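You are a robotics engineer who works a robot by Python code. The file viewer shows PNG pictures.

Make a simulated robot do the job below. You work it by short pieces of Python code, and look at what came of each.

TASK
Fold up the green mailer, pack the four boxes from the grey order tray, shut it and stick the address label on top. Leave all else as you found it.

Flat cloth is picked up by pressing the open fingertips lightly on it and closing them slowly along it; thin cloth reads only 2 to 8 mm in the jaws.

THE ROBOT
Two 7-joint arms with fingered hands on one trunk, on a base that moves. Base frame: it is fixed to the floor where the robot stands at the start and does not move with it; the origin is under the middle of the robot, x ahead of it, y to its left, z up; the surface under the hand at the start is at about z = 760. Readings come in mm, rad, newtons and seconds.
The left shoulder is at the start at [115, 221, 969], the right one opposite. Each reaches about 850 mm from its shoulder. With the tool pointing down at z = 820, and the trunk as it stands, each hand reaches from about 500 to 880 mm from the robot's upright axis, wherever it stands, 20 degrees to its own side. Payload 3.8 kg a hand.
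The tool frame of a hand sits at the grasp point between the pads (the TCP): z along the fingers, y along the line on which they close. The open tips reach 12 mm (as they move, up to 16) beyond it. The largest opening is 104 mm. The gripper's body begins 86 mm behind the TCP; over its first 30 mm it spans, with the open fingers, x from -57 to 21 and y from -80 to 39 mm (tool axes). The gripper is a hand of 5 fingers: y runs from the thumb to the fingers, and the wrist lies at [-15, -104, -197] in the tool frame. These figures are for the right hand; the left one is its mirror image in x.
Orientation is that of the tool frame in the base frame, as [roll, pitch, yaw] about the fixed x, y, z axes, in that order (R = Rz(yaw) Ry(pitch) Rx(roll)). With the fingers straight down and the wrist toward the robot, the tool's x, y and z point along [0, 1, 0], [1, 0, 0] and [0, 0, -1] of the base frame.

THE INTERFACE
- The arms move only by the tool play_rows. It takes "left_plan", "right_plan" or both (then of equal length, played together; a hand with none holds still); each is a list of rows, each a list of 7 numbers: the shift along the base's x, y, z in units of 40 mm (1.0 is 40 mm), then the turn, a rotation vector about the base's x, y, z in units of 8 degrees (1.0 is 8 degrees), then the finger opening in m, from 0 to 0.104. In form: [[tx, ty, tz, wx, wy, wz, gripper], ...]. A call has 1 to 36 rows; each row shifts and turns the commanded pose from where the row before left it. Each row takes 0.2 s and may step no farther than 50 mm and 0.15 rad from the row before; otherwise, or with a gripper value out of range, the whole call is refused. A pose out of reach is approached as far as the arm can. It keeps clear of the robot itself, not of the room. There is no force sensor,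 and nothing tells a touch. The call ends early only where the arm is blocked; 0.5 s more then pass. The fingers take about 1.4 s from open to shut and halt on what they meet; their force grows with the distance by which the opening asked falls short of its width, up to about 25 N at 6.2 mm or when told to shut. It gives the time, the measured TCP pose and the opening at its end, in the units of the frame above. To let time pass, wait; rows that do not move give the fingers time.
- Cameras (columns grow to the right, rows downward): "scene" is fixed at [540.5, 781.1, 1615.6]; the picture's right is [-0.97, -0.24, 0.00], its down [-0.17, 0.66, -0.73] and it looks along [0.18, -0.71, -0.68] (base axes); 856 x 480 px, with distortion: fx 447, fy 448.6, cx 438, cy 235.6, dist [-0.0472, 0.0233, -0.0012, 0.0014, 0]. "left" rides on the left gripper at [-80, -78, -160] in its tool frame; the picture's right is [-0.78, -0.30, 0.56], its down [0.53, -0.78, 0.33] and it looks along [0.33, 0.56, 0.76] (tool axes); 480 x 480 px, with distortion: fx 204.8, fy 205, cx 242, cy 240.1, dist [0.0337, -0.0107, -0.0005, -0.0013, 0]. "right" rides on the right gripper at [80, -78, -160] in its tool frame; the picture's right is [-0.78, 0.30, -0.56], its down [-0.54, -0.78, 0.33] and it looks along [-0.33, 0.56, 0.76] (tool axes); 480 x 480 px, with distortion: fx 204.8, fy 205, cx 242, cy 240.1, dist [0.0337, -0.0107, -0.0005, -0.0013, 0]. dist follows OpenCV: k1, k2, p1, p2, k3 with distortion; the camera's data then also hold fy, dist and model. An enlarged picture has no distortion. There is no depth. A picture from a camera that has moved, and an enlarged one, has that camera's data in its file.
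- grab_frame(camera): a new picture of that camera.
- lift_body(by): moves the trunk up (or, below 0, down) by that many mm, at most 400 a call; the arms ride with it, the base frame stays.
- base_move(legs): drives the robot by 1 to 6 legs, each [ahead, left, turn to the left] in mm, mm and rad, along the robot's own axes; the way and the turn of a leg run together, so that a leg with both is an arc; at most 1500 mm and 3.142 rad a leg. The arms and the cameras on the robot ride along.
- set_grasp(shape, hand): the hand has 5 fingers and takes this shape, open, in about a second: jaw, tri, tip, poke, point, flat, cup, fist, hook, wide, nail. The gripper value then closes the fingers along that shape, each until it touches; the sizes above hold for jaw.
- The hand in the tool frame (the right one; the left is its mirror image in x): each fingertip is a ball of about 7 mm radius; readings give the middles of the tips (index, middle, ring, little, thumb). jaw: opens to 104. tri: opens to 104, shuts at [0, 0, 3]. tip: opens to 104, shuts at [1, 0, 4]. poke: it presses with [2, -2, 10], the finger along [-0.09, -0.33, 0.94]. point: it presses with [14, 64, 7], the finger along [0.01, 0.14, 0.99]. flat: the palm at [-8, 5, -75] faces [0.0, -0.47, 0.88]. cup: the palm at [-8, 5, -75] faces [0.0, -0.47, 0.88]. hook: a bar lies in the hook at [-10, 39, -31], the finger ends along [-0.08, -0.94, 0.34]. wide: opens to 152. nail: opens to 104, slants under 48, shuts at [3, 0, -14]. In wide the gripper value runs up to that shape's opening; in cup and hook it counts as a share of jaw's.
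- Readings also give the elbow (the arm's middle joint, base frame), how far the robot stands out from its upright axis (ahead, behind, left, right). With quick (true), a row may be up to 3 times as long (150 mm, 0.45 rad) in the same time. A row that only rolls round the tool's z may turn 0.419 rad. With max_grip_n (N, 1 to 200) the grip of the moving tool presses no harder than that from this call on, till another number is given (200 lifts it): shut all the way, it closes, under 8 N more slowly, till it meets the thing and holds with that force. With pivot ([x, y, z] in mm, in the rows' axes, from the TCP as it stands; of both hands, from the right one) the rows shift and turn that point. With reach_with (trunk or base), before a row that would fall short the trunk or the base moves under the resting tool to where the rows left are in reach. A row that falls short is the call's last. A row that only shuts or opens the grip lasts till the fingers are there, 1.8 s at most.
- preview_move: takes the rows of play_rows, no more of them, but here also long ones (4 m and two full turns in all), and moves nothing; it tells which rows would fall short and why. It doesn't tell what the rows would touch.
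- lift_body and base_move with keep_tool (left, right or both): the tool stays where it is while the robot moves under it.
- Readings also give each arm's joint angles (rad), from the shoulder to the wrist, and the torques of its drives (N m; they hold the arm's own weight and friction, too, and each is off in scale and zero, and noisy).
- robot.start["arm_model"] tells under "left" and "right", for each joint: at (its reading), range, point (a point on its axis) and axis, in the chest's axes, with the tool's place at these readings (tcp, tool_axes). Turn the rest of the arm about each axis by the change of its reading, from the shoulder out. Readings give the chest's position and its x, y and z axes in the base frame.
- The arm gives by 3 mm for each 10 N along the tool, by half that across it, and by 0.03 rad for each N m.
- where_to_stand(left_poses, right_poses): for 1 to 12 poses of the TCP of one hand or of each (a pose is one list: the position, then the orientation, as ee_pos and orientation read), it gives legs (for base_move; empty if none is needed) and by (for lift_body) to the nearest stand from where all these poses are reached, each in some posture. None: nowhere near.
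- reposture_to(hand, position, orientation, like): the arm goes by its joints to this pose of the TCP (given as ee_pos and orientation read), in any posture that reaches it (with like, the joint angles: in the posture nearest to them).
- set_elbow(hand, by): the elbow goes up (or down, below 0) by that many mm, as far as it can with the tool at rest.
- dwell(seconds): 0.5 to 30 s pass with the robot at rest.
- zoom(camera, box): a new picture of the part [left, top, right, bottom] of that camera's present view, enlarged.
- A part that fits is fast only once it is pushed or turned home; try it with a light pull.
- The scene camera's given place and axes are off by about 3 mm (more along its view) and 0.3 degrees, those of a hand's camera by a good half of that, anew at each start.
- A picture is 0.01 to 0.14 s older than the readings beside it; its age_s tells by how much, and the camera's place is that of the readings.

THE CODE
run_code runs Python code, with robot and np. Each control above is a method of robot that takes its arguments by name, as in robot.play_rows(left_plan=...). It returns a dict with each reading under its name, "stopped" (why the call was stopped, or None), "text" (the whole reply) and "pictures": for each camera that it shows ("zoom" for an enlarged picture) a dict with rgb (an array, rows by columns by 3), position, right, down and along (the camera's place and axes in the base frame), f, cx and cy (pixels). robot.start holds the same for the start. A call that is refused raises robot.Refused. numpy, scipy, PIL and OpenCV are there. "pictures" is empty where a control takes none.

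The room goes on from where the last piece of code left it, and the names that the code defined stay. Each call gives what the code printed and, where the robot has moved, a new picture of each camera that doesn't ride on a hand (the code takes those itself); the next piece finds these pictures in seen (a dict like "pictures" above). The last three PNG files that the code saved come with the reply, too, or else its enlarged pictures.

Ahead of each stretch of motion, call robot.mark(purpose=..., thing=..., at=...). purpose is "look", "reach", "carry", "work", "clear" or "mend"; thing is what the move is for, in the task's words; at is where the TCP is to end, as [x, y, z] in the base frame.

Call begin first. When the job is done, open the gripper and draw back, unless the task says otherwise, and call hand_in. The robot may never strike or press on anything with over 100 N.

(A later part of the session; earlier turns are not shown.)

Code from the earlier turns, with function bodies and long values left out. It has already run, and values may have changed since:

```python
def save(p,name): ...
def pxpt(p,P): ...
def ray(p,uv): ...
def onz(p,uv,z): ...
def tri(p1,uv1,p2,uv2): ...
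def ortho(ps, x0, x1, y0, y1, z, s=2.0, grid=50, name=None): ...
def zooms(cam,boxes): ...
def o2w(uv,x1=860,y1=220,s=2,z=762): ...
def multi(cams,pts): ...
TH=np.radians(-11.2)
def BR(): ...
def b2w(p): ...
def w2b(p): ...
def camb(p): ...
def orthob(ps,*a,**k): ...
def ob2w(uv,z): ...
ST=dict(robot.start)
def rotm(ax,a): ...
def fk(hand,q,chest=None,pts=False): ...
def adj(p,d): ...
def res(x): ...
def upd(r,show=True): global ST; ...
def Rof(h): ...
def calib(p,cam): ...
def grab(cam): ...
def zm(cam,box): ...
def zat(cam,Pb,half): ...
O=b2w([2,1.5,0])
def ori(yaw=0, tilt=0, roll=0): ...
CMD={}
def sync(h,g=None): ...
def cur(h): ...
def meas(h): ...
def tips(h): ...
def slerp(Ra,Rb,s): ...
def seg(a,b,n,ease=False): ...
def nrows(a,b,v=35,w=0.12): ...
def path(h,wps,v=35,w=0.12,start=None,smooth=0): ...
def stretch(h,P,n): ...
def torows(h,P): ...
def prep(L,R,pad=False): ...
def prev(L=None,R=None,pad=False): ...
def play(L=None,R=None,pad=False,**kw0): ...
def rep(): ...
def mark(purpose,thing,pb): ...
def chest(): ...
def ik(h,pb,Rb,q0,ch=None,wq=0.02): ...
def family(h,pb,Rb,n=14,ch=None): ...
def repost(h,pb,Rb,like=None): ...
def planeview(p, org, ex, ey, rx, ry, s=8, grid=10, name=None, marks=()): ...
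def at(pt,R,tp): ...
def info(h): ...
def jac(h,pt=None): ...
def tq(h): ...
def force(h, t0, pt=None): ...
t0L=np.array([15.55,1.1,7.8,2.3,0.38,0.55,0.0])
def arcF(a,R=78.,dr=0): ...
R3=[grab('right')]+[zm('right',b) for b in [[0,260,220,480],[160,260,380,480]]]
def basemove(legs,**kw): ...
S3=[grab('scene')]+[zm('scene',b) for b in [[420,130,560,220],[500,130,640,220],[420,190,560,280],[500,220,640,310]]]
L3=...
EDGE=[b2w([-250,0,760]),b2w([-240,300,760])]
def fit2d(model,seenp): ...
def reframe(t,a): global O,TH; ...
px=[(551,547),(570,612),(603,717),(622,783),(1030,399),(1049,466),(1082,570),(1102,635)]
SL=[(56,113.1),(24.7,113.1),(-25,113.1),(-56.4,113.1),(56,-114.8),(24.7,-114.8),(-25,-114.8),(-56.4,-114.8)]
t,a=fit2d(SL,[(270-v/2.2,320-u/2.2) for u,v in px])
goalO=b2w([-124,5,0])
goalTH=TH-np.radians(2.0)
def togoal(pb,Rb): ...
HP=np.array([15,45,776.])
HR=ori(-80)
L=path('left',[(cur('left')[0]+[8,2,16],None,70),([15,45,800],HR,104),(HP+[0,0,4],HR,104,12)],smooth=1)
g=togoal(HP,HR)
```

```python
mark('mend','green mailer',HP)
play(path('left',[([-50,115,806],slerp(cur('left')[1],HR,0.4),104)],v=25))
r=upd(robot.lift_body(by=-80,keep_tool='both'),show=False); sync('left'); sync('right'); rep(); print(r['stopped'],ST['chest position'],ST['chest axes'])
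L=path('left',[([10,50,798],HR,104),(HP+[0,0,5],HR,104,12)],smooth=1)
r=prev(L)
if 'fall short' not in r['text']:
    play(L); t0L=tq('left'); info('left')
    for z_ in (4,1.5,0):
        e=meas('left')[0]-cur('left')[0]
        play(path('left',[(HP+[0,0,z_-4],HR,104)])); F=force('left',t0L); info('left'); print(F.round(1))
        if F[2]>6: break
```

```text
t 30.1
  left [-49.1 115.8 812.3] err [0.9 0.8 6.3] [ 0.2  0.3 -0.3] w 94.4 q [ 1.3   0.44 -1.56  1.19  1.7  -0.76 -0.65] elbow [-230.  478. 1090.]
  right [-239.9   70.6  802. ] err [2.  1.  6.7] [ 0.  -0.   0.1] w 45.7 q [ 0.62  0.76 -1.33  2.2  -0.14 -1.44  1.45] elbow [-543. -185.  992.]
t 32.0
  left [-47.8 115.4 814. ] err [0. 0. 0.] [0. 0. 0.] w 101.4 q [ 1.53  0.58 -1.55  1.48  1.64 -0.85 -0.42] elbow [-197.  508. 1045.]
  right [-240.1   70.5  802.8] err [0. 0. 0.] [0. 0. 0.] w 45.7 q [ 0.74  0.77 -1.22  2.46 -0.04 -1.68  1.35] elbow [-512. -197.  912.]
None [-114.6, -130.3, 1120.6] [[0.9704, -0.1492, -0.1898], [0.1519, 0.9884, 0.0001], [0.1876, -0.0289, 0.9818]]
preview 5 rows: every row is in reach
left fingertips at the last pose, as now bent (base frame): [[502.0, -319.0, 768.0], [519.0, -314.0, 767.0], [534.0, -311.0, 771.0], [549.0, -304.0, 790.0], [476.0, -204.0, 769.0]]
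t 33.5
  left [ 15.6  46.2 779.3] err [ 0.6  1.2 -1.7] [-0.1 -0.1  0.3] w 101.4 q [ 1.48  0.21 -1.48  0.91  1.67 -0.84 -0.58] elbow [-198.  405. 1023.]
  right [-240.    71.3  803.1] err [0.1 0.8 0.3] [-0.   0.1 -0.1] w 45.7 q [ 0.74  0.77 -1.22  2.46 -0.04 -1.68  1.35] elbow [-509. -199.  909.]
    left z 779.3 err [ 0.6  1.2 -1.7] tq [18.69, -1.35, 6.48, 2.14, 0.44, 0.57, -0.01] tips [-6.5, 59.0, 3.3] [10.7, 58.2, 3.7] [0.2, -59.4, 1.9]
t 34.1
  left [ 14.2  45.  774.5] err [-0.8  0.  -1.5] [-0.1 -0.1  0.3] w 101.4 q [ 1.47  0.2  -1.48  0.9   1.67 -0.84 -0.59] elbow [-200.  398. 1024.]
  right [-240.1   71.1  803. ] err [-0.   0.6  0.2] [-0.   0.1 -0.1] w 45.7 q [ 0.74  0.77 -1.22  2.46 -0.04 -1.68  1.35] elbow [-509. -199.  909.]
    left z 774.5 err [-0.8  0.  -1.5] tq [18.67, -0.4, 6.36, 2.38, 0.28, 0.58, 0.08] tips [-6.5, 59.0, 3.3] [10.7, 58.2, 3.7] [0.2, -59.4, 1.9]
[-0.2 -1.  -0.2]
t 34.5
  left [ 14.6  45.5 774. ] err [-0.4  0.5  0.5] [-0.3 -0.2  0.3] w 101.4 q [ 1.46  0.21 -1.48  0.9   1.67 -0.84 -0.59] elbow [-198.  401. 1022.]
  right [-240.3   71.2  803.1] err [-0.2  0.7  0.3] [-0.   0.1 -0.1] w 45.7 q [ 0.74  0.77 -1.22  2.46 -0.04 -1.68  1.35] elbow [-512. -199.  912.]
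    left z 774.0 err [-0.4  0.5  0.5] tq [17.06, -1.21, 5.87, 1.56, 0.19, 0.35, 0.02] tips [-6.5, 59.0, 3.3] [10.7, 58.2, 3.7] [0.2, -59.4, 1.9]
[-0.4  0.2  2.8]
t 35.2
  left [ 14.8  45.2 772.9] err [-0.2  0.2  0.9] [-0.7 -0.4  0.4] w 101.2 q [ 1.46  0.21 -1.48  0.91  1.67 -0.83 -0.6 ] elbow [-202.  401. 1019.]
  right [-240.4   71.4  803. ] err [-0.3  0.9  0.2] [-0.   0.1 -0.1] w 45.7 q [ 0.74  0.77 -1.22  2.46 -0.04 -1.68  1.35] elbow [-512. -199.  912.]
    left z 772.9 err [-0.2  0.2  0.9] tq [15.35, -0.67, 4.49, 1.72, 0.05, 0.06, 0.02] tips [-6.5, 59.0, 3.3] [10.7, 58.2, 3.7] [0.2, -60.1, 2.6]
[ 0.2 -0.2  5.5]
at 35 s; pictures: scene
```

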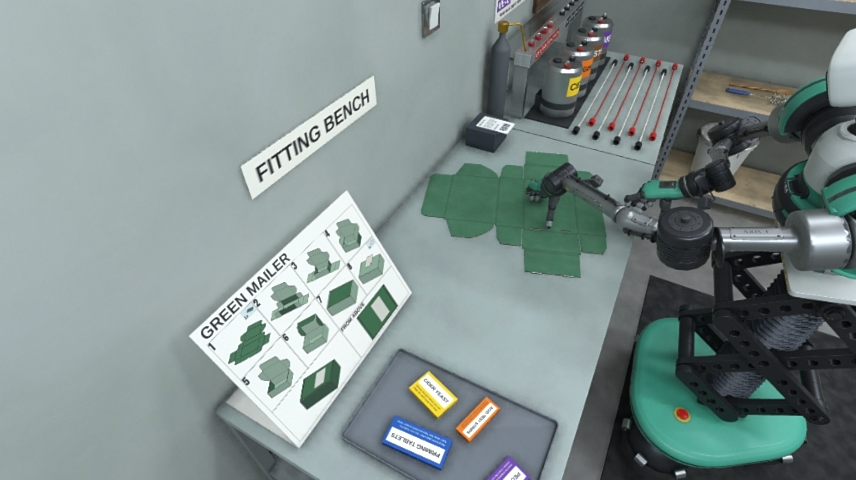

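```python
HP=np.array([15,45,770.3])
g=togoal(HP,HR)
mark('carry','green mailer',g[0])
a=(HP,HR,104)
L=[a]+seg(a,(g[0],g[1],104),10,ease=True)
TH_=np.array([1.1,-30.5,-15.])
Rg=togoal(at([-150,-75,750],ori(0,28),TH_),ori(0,28))
prev(None,path('right',[(Rg[0],Rg[1],46)]))
r=prev(L)
if 'fall short' not in r['text']:
    play(L); info('left')
O=goalO.copy(); TH=goalTH
S3=[grab('scene')]+[zm('scene',b) for b in [[450,140,590,230],[520,140,660,230],[450,200,590,290],[510,230,650,320]]]
L3=[grab('left')]+[zm('left',b) for b in [[200,20,400,220],[280,100,480,300],[260,260,480,480],[170,240,370,440],[360,40,480,160]]]
orthob(S3,-180,400,-320,320,762.6,2.2,grid=20,name='os.png');orthob(L3,-180,120,-220,220,762.6,3.2,grid=20,name='ol.png');
```

```text
preview 3 rows: every row is in reach
right fingertips at the last pose, as now bent (base frame): [[259.0, -276.0, 770.0], [213.0, -275.0, 783.0], [203.0, -289.0, 789.0], [197.0, -299.0, 794.0], [206.0, -264.0, 742.0]]
preview 11 rows: every row is in reach
left fingertips at the last pose, as now bent (base frame): [[386.0, -242.0, 758.0], [403.0, -243.0, 757.0], [419.0, -245.0, 761.0], [435.0, -243.0, 780.0], [398.0, -124.0, 758.0]]
t 37.8
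  left [-71.4 130.8 773.4] err [ 1.9 -0.6  3.1] [-1.4 -0.2  0.3] w 96.6 q [ 1.42  0.6  -1.5   1.46  1.76 -0.89 -0.8 ] elbow [-204.  517. 1016.]
  right [-240.4   71.3  803.2] err [-0.3  0.8  0.4] [-0.   0.1 -0.1] w 45.7 q [ 0.74  0.77 -1.22  2.46 -0.03 -1.69  1.35] elbow [-509. -198.  912.]
    left z 773.4 err [ 1.9 -0.6  3.1] tq [11.34, 1.12, 3.92, 1.99, 0.06, -0.89, -0.04] tips [-6.5, 59.0, 3.3] [10.4, 58.3, 4.7] [-1.5, -59.0, 2.3]
at 38 s; pictures: scene, os.png, ol.png
```

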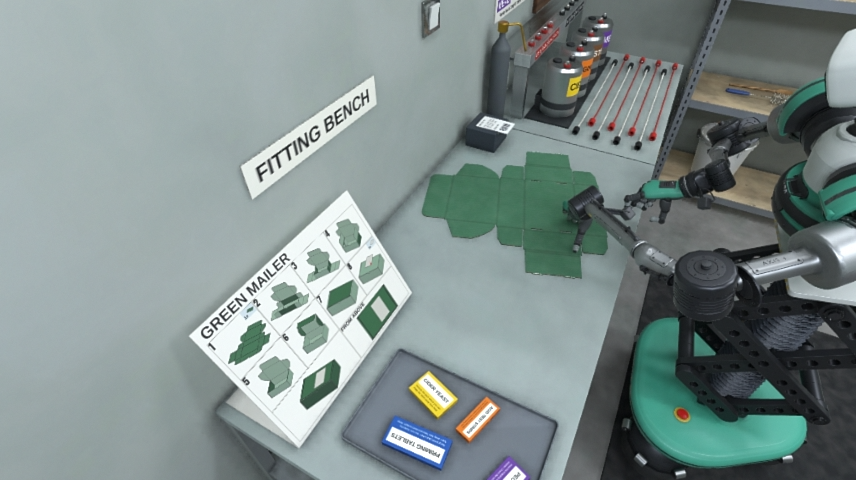

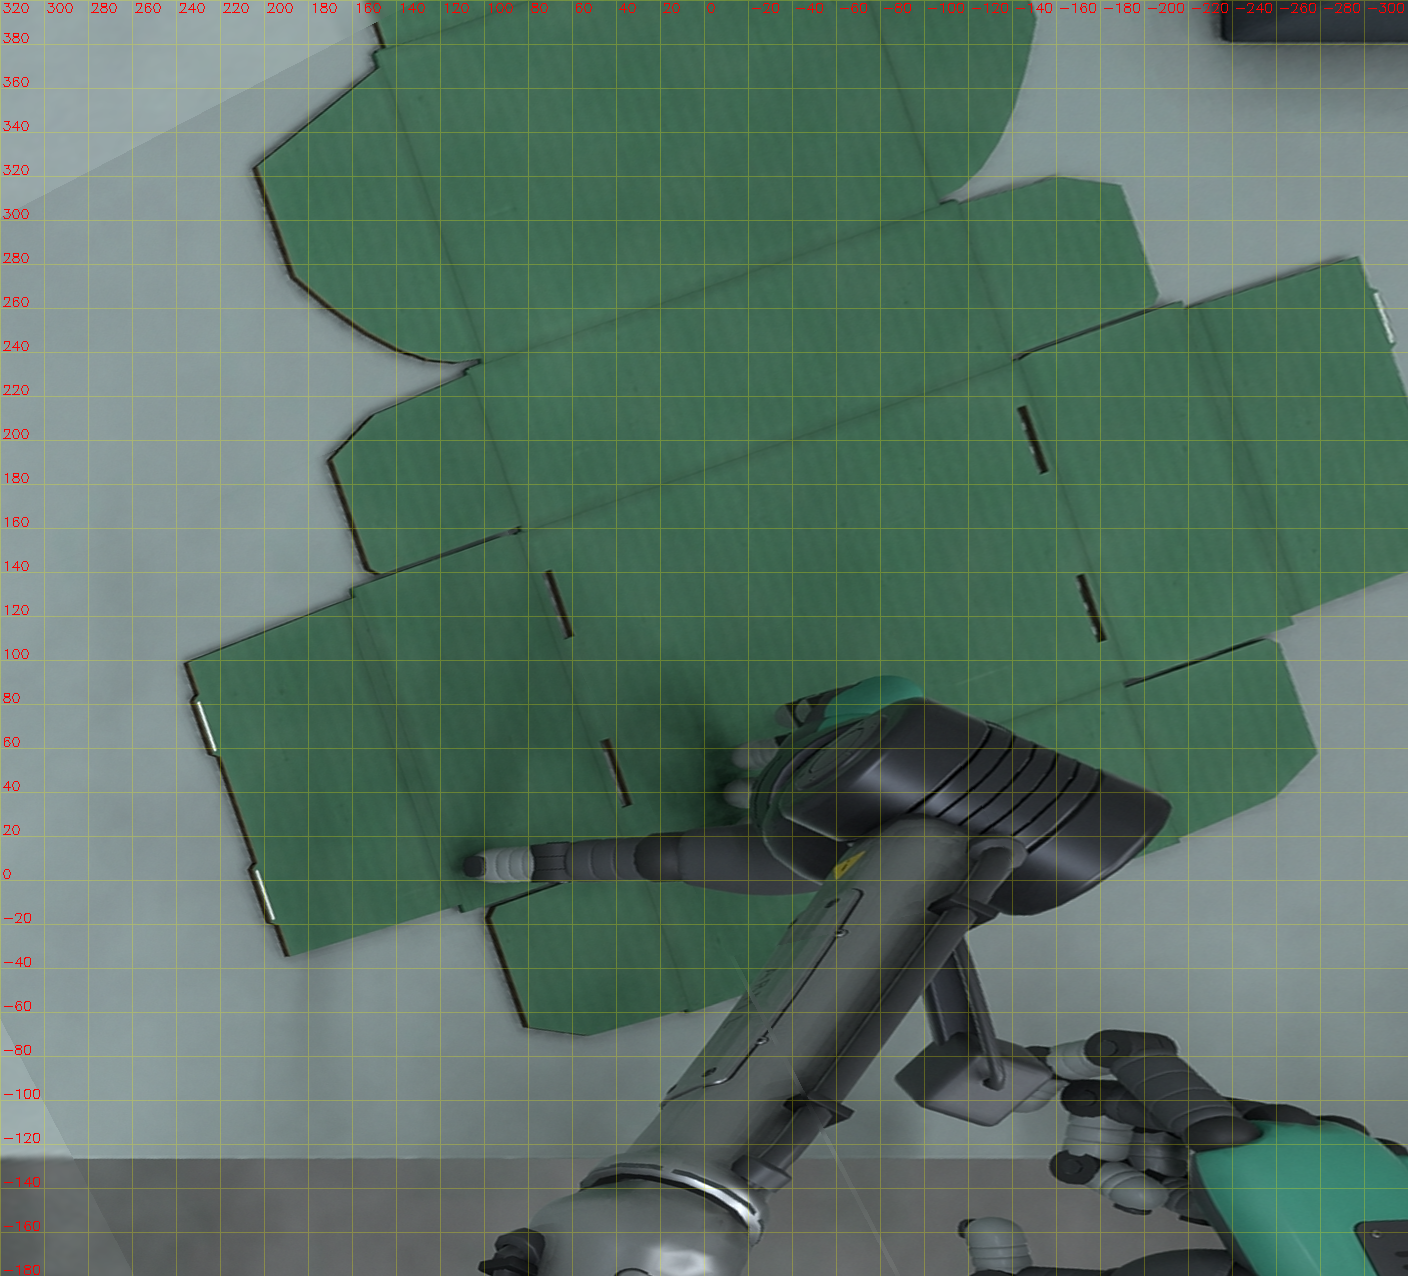

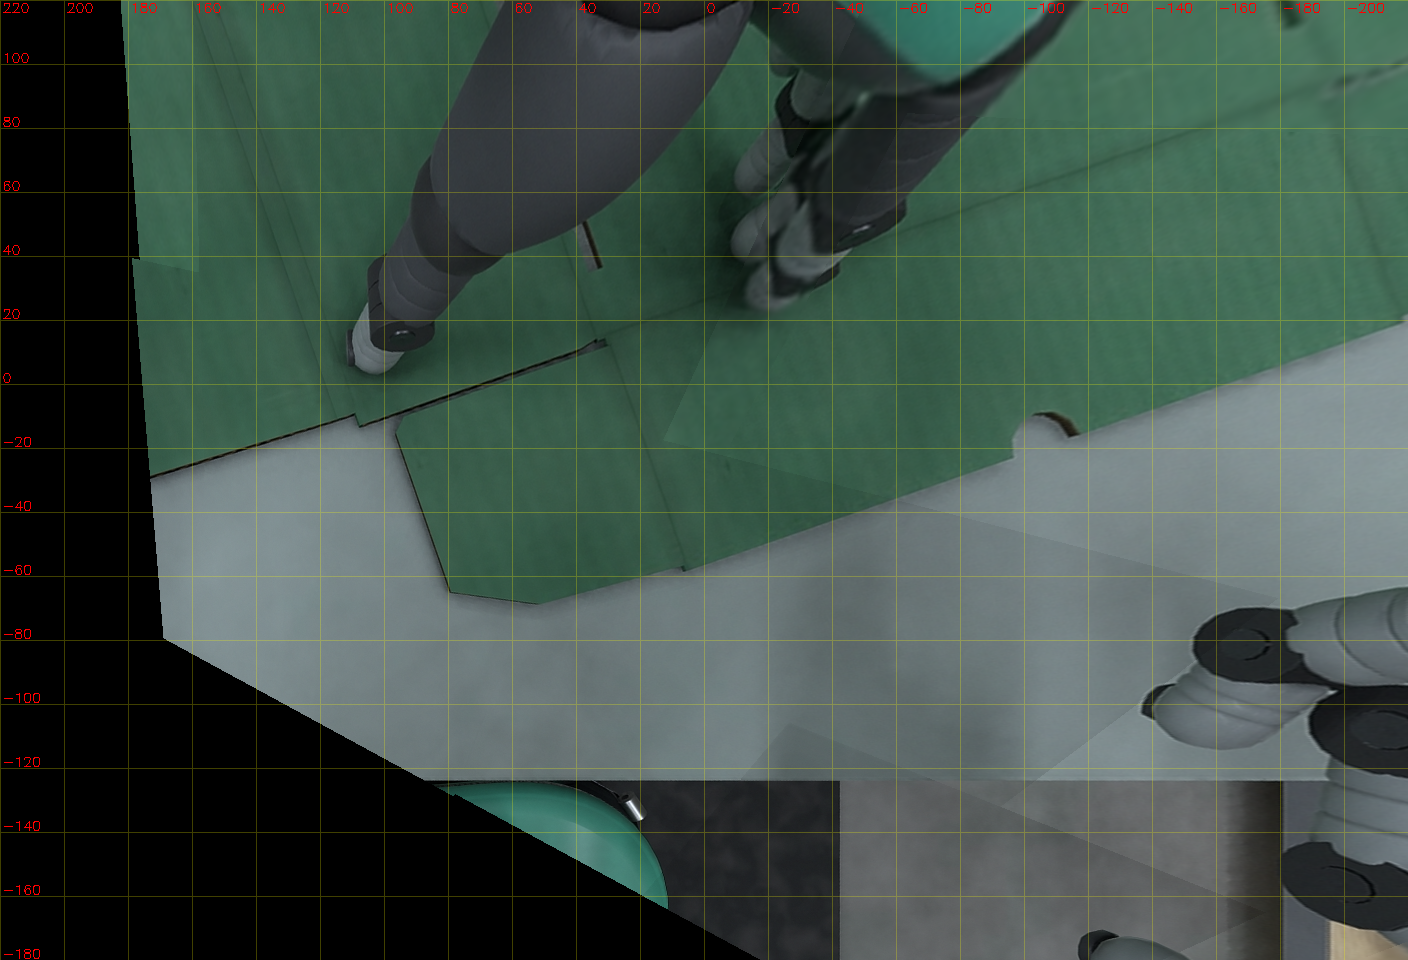

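```python
px=[(548,571),(570,637),(605,740),(628,805),(1021,407),(1044,472),(1080,575),(1102,640)]
t,a=fit2d(SL,[(400-v/2.2,320-u/2.2) for u,v in px]); reframe(t,a); rep()
LOG=[]
_upd=upd
def upd(r,show=True):
    _upd(r,show)
    if 'left_joint torques' in r: LOG.append({k:r[k] for k in r if k not in ('pictures','text')})
    return r
HR=ori(-80,1); HP=np.array([15,58,771.])
TC=np.array([1.1,-30.5,-15.]); Rr=ori(0,5)
c=cur('left')
L=path('left',[(c[0]+[8,-6,14],None,104),(HP+[-10,8,18],HR,104),(HP+[0,0,7],HR,104,12)],v=28,smooth=1)
R=path('right',[(at([-175,-55,795],Rr,TC),Rr,46),(at([-166,-55,773],Rr,TC),Rr,46,14)],v=30,smooth=1)
r=prev(L,R)
mark('mend','front wall of the green mailer',R[-1][0])
if 'fall short' not in r['text']:
    play(L,R); t0L=tq('left'); t0R=tq('right'); info('left'); info('right'); print(tips('right')[[0,4]].round(1))
```

```text
fit [124.5 -54. ] 19.15 res [0.3 0.3 0.4 0.2 0.  0.2 0.3 0.2]
frame [ 475.4 -304.5    0. ] 5.95 edge [array([-222.,  124.,  760.]), array([-124.,  408.,  760.])]
t 37.8
  left [-69.1 128.9 773.4] err [ 1.9 -0.6  3.1] [-1.4 -0.2  0.3] w 96.6 q [ 1.42  0.6  -1.5   1.46  1.76 -0.89 -0.8 ] elbow [-201.  515. 1016.]
  right [-238.1   69.6  803.2] err [-0.3  0.8  0.4] [-0.   0.1 -0.1] w 45.7 q [ 0.74  0.77 -1.22  2.46 -0.03 -1.69  1.35] elbow [-507. -199.  912.]
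preview 8 rows: every row is in reach
left fingertips at the last pose, as now bent (base frame): [[499.0, -304.0, 766.0], [515.0, -300.0, 765.0], [531.0, -296.0, 769.0], [545.0, -288.0, 788.0], [472.0, -189.0, 765.0]]
right fingertips at the last pose, as now bent (base frame): [[379.0, -372.0, 770.0], [344.0, -386.0, 800.0], [342.0, -402.0, 808.0], [342.0, -413.0, 814.0], [319.0, -378.0, 766.0]]
t 40.2
  left [ 15.4  59.1 776.1] err [ 0.4  1.1 -1.9] [-0.4  0.   0.3] w 101.8 q [ 1.46  0.29 -1.48  1.01  1.66 -0.82 -0.57] elbow [-195.  421. 1020.]
  right [-135.4  -54.2  760. ] err [-1.1  1.9 -0.7] [-0.2  0.2 -0.1] w 45.7 q [ 0.86  1.03 -1.07  2.04  0.53 -0.95  0.85] elbow [-530. -248.  979.]
    left z 776.1 err [ 0.4  1.1 -1.9] tq [18.83, -0.47, 6.84, 2.19, 0.27, 0.65, 0.11] tips [-6.5, 59.0, 3.3] [11.8, 59.2, 4.3] [-0.7, -59.6, 2.3]
    right z 760.0 err [-1.1  1.9 -0.7] tq [12.41, 3.3, 6.61, 3.82, -0.45, 0.64, 0.05] tips [0.8, 29.8, -13.5] [-9.3, -4.3, -46.4] [1.2, -31.5, -15.1]
[[-106.8  -53.4  776. ]
 [-168.1  -52.9  772.4]]
at 40 s; pictures: scene
```

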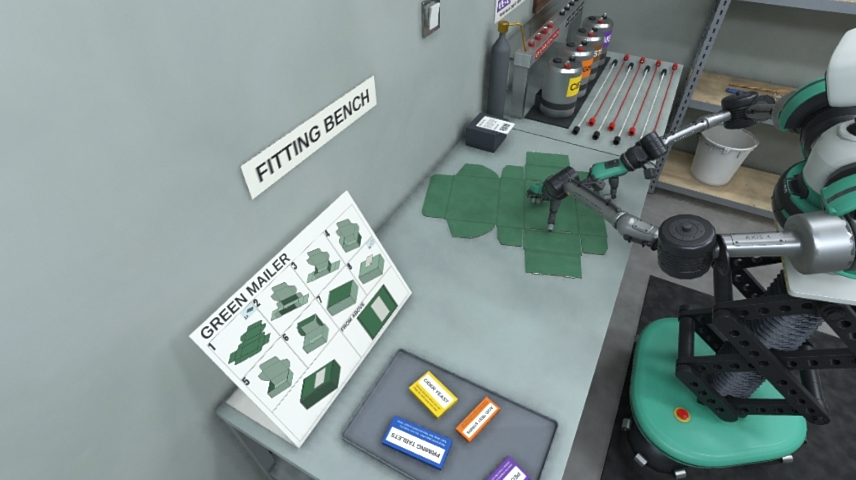

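```python
def fr(): 
    print('   FL',force('left',t0L).round(1),'FR',force('right',t0R,TC).round(1),'thumb',tips('right')[4].round(1),ST['right_fingertips'][4],'index',tips('right')[0].round(1))
play(path('left',[(HP+[0,0,-2.5],HR,104,5)]),path('right',[(at([-164,-55,767.5],Rr,TC),Rr,46,3)])); fr()
mark('work','front wall of the green mailer',at([-155,-55,767.5],Rr,TC))
play(None,path('right',[(at([-155,-55,767.5],Rr,TC),Rr,46,3)])); fr()
def zh(cam,Pb,half,name=None):
    p=zat(cam,Pb,half)
    if name: save(p,name)
    return p
zh('right',tips('right')[4],35,'a.png'); zh('left',tips('right')[4],25,'b.png'); save(grab('left'),'l.png')
```

```text
t 40.8
  left [ 14.   58.7 772.2] err [-1.   0.7  3.7] [-1.  -0.4  0.4] w 101.8 q [ 1.44  0.29 -1.47  1.    1.66 -0.81 -0.58] elbow [-192.  417. 1016.]
  right [-134.5  -55.1  755.7] err [-2.2  1.   0.5] [-0.2  0.  -0.1] w 45.7 q [ 0.86  1.01 -1.07  2.02  0.52 -0.94  0.84] elbow [-529. -245.  974.]
   FL [1.  1.5 8.4] FR [-0.2 -0.   0.1] thumb [-167.2  -53.8  768. ] [1.2, -31.5, -15.1] index [-106.   -54.3  771.7]
t 41.9
  left [ 14.2  58.4 771.9] err [-0.8  0.4  3.4] [-0.8 -0.4  0.6] w 101.2 q [ 1.44  0.28 -1.47  1.    1.66 -0.81 -0.58] elbow [-192.  417. 1016.]
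  right [-125.6  -54.4  756.4] err [-2.3  1.7  1.2] [-0.2  0.2 -0.1] w 47.4 q [ 0.88  0.99 -1.07  1.99  0.54 -0.95  0.83] elbow [-526. -243.  973.]
   FL [1.8 1.6 8.4] FR [-4.7 -1.   0.9] thumb [-157.9  -55.   768.3] [-0.7, -31.2, -14.6] index [-97.  -53.6 772.4]
at 42 s; pictures: scene, a.png, b.png, l.png
```

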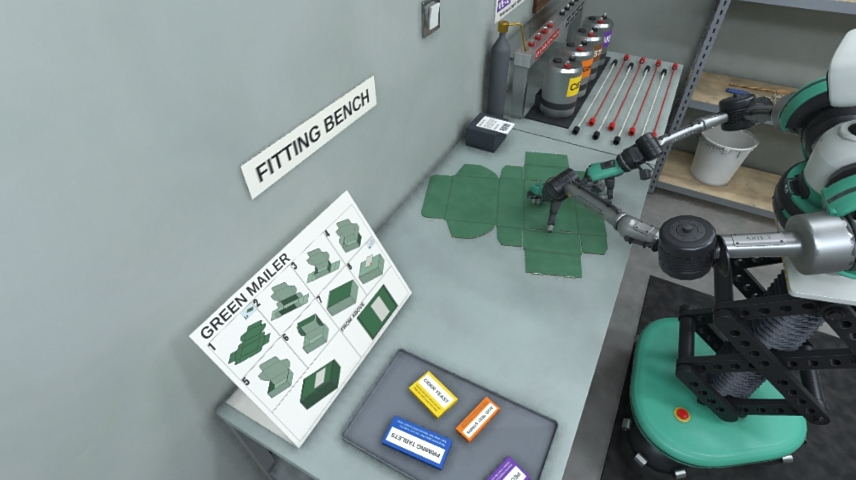

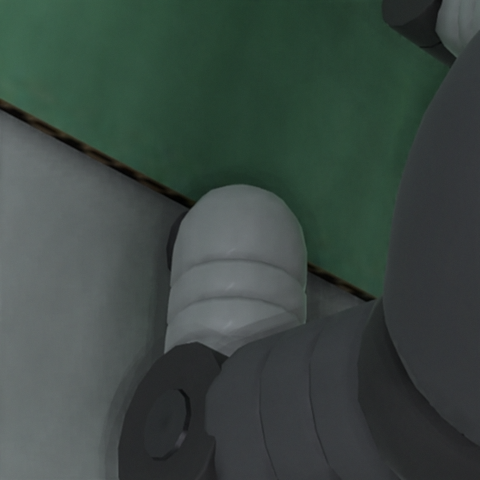

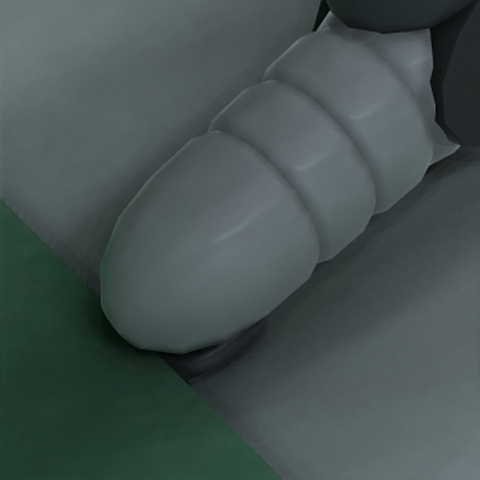

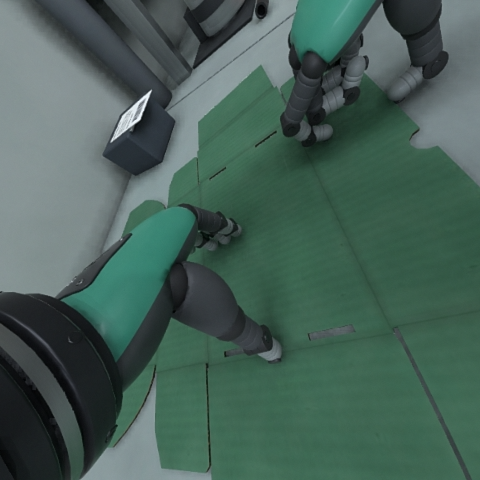

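```python
R3=[grab('right')]+[zm('right',b) for b in [[100,200,300,400],[190,260,280,350]]]
orthob(R3,-190,-120,-110,30,760,9,grid=10,name='or.png')
L3=[grab('left')]+[zm('left',b) for b in [[340,40,480,180],[370,60,430,120]]]
orthob(L3,-190,-120,-110,30,762.5,9,grid=10,name='ol.png')
T=tips('right')
planeview(zh('left',T[4],25),T[4],[1,0,0],[0,0,-1],(-30,20),(-15,15),20,grid=5,name='b.png');
```

```text
at 42 s; pictures: or.png, ol.png, b.png
```

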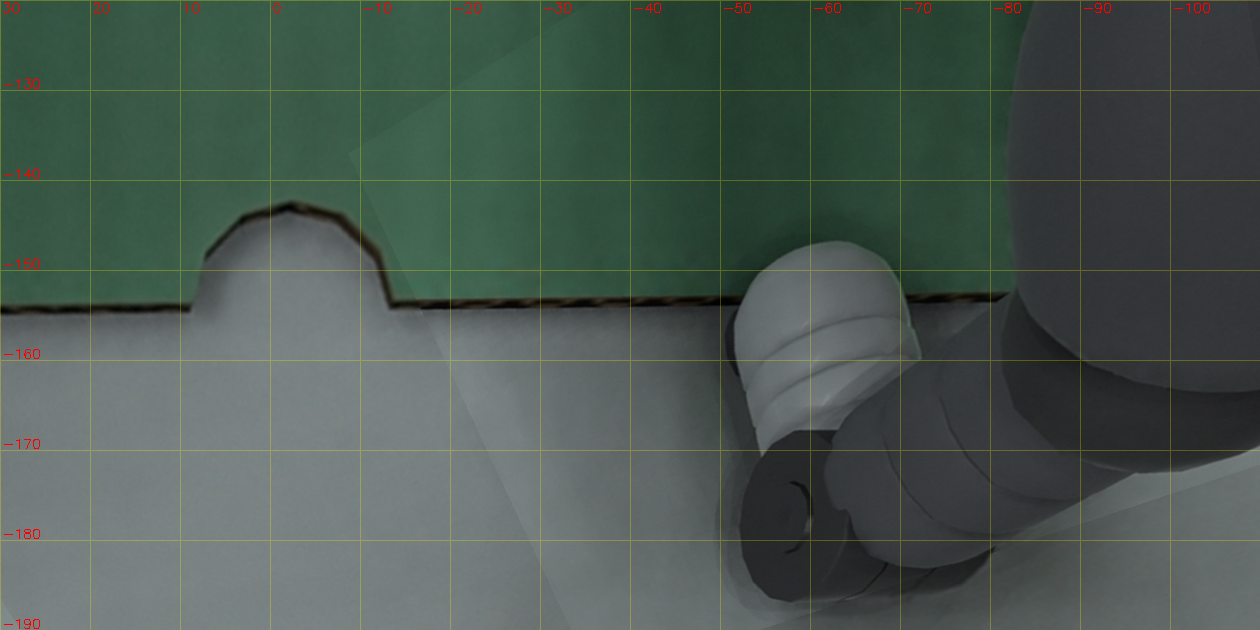

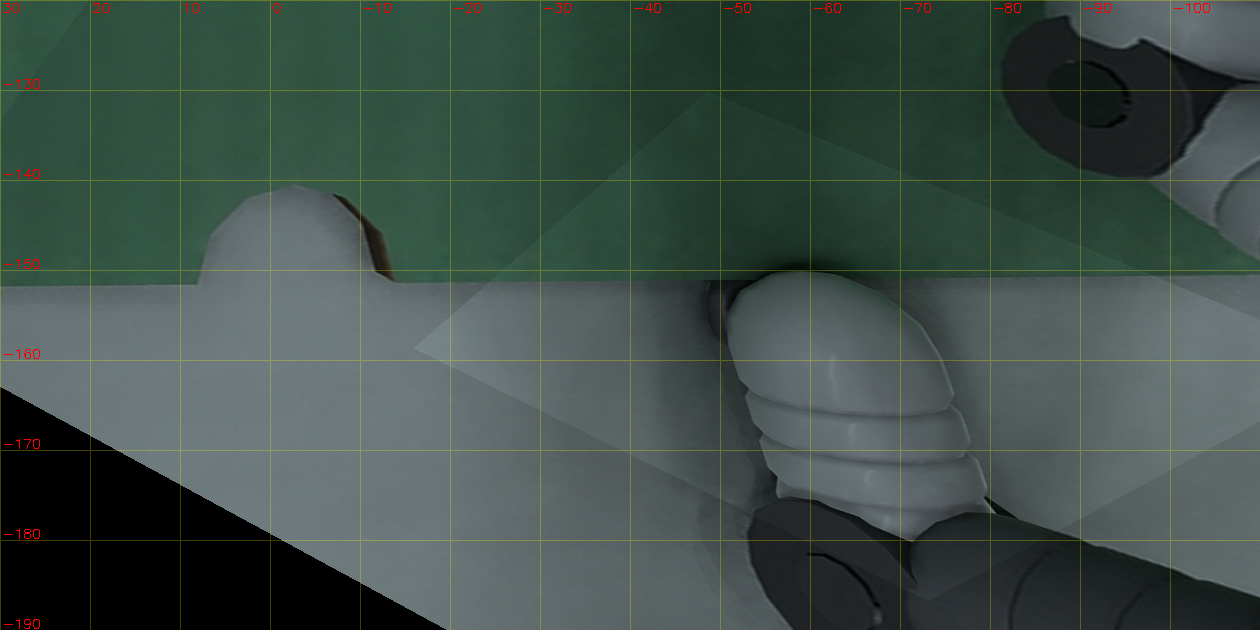

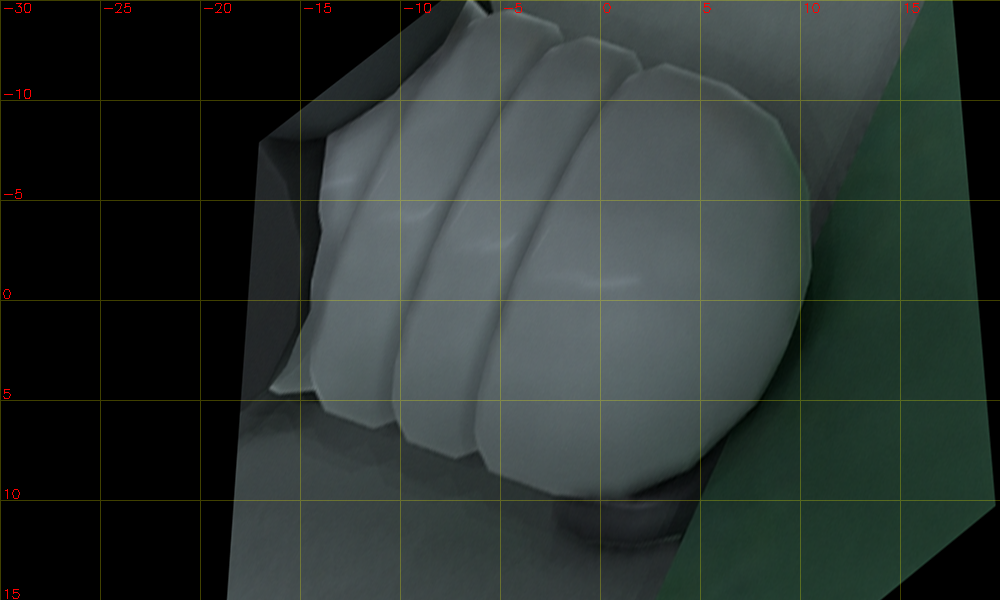

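```python
play(None,path('right',[(at([-155,-55,765.2],Rr,TC),Rr,46,3),(at([-152.5,-55,765.2],Rr,TC),Rr,46,2)])); fr()
R3=[grab('right')]+[zm('right',b) for b in [[100,200,300,400],[190,260,280,350]]]
orthob(R3,-190,-120,-110,30,760,9,grid=10,name='or.png')
L3=[grab('left')]+[zm('left',b) for b in [[340,40,480,180],[370,60,430,120]]]
orthob(L3,-190,-120,-110,30,762.5,9,grid=10,name='ol.png')
zh('scene',[-140,130,762],25,'s.png');
```

```text
t 43.0
  left [ 14.1  58.8 772.1] err [-0.9  0.8  3.6] [-0.7 -0.4  0.6] w 96.0 q [ 1.44  0.28 -1.47  1.    1.66 -0.81 -0.58] elbow [-192.  417. 1016.]
  right [-123.1  -55.6  756.2] err [-2.3  0.5  3.3] [-0.4  0.2 -0.1] w 45.5 q [ 0.88  0.98 -1.07  1.97  0.54 -0.95  0.82] elbow [-524. -243.  973.]
   FL [2.3 1.  8.1] FR [-8.3 -1.8  6.2] thumb [-156.3  -53.7  768.3] [1.7, -32.1, -14.9] index [-94.5 -54.8 772.2]
at 46 s; pictures: scene, or.png, ol.png, s.png
```

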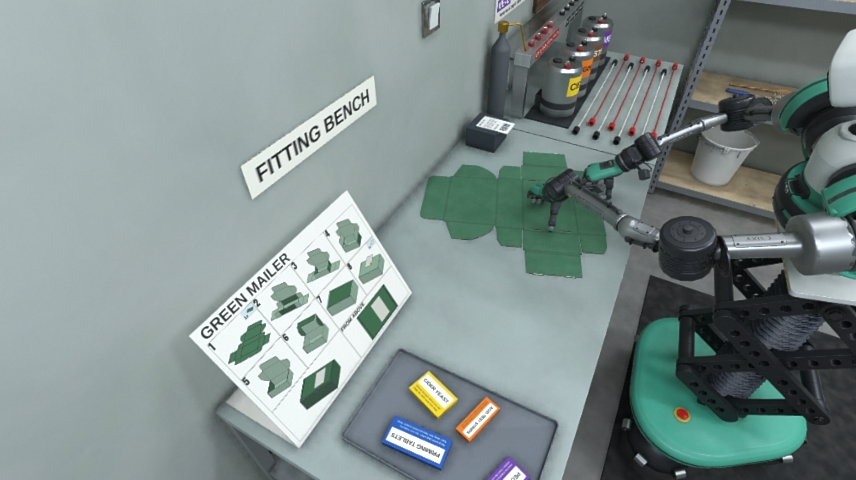

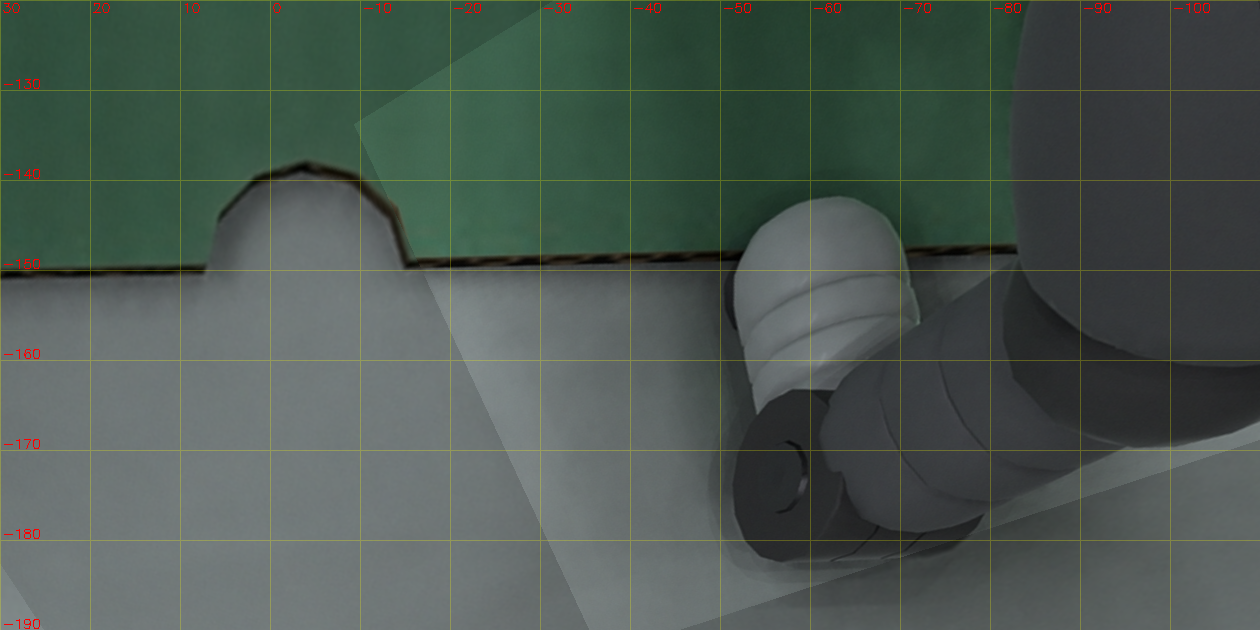

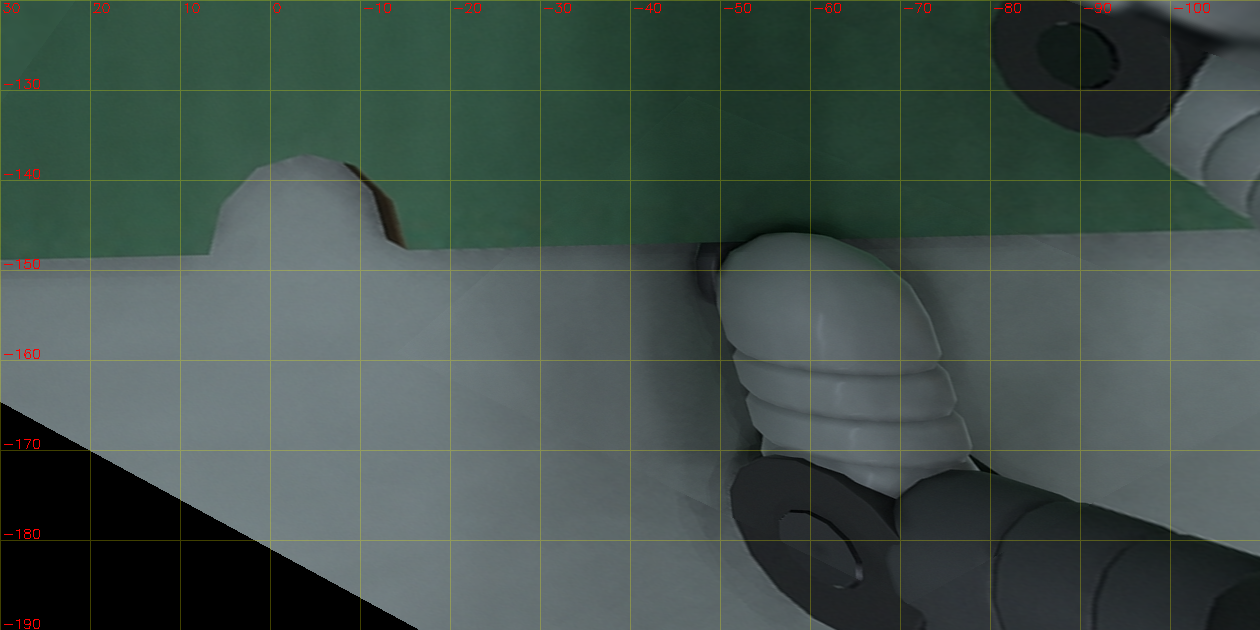

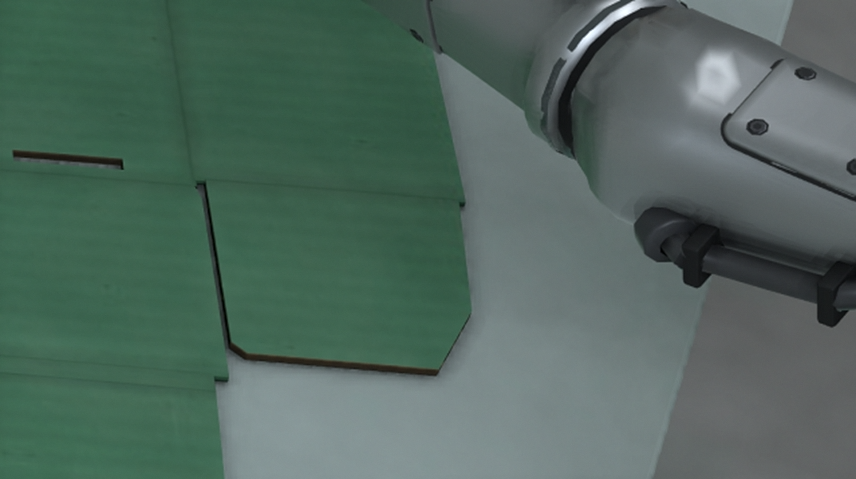

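```python
p0,Rr,g0=cur('right'); PA=p0.copy()
P=[(arcF(a,dr=d),Rr,46) for a,d in ((1,1.5),(3,2.5),(6,3),(10,3),(15,3))]
mark('work','front wall of the green mailer',P[-1][0])
play(None,P); fr()
save(zm('right',[170,230,330,390]),'a.png'); save(grab('left'),'l.png'); zh('scene',[-140,130,762],25,'s.png');
```

```text
t 47.4
  left [ 15.8  58.2 771.9] err [0.8 0.2 3.4] [-0.9 -0.4  0.6] w 92.1 q [ 1.44  0.29 -1.47  1.    1.66 -0.8  -0.58] elbow [-195.  420. 1015.]
  right [-117.2  -55.4  772.5] err [-2.   0.7  0.2] [-0.2 -0.  -0.3] w 46.0 q [ 0.91  0.98 -1.05  1.99  0.57 -0.98  0.8 ] elbow [-518. -245.  976.]
   FL [1.  1.  9.4] FR [-1.7 -0.6 -0.2] thumb [-150.5  -53.5  784.5] [1.7, -32.1, -14.9] index [-88.7 -54.7 788.6]
at 48 s; pictures: scene, a.png, l.png, s.png
```

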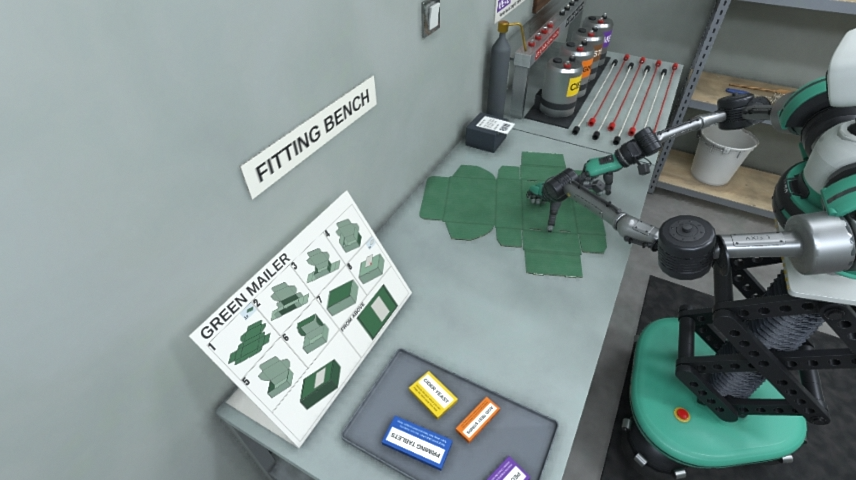

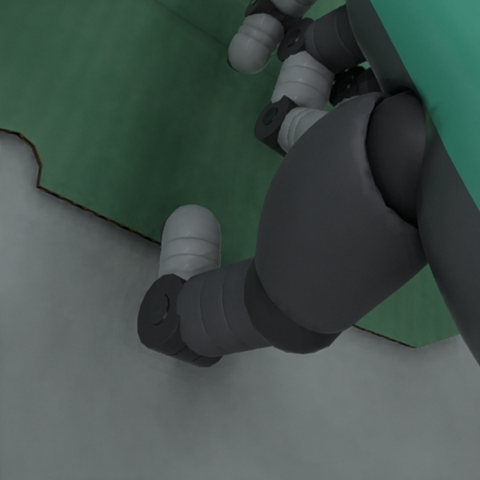

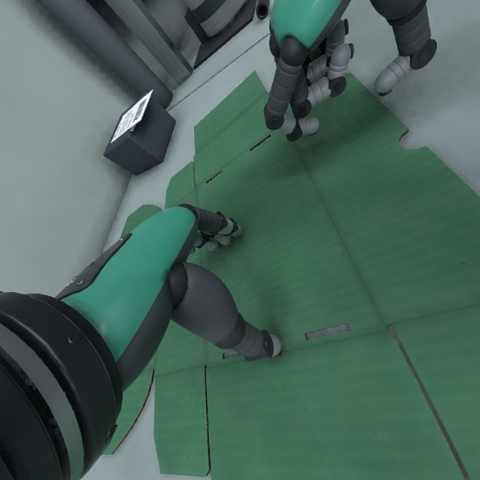

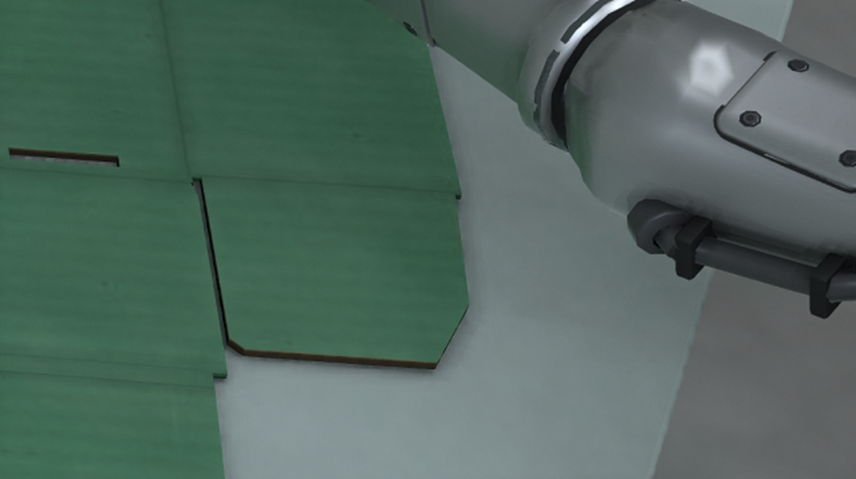

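```python
mark('mend','green mailer',[15,70,760])
play(path('left',[([15,68,790],ori(-85),104,20)]),None)
r=upd(robot.set_grasp(shape='wide',hand='left'),show=False); CMD['left'][2]=0.152; rep(); print(ST['left_fingertips'])
S3=[grab('scene')]+[zm('scene',b) for b in [[420,130,560,220],[500,130,640,220],[420,190,560,280],[500,220,640,310]]]
orthob(S3,-180,400,-320,320,762.6,2.2,grid=20,name='os.png')
p,R=meas('left'); a=zat('right',p,90); save(a,'a.png'); save(grab('left'),'l.png')
```

```text
t 48.8
  left [ 13.7  70.4 790. ] err [-1.3  2.4  0. ] [-0.3 -0.   0.2] w 95.5 q [ 1.49  0.3  -1.47  1.    1.74 -0.9  -0.68] elbow [-189.  425. 1026.]
  right [-117.1  -55.7  772.3] err [-1.8  0.4 -0. ] [-0.2 -0.  -0.3] w 46.3 q [ 0.91  0.98 -1.05  1.99  0.58 -0.98  0.8 ] elbow [-518. -244.  976.]
t 49.7
  left [ 13.9  70.3 789.7] err [-1.1  2.3 -0.3] [-0.2  0.   0.2] w 149.8 q [ 1.49  0.3  -1.47  1.    1.74 -0.9  -0.68] elbow [-189.  425. 1026.]
  right [-116.6  -55.9  772.5] err [-1.3  0.2  0.2] [-0.2 -0.  -0.3] w 46.3 q [ 0.91  0.98 -1.05  1.99  0.58 -0.98  0.8 ] elbow [-518. -243.  974.]
[[-6.2, 82.9, -13.5], [11.0, 82.6, -13.0], [27.1, 82.4, -15.5], [44.9, 73.2, -32.7], [0.9, -83.1, -14.5]]
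at 50 s; pictures: scene, os.png, a.png, l.png
```

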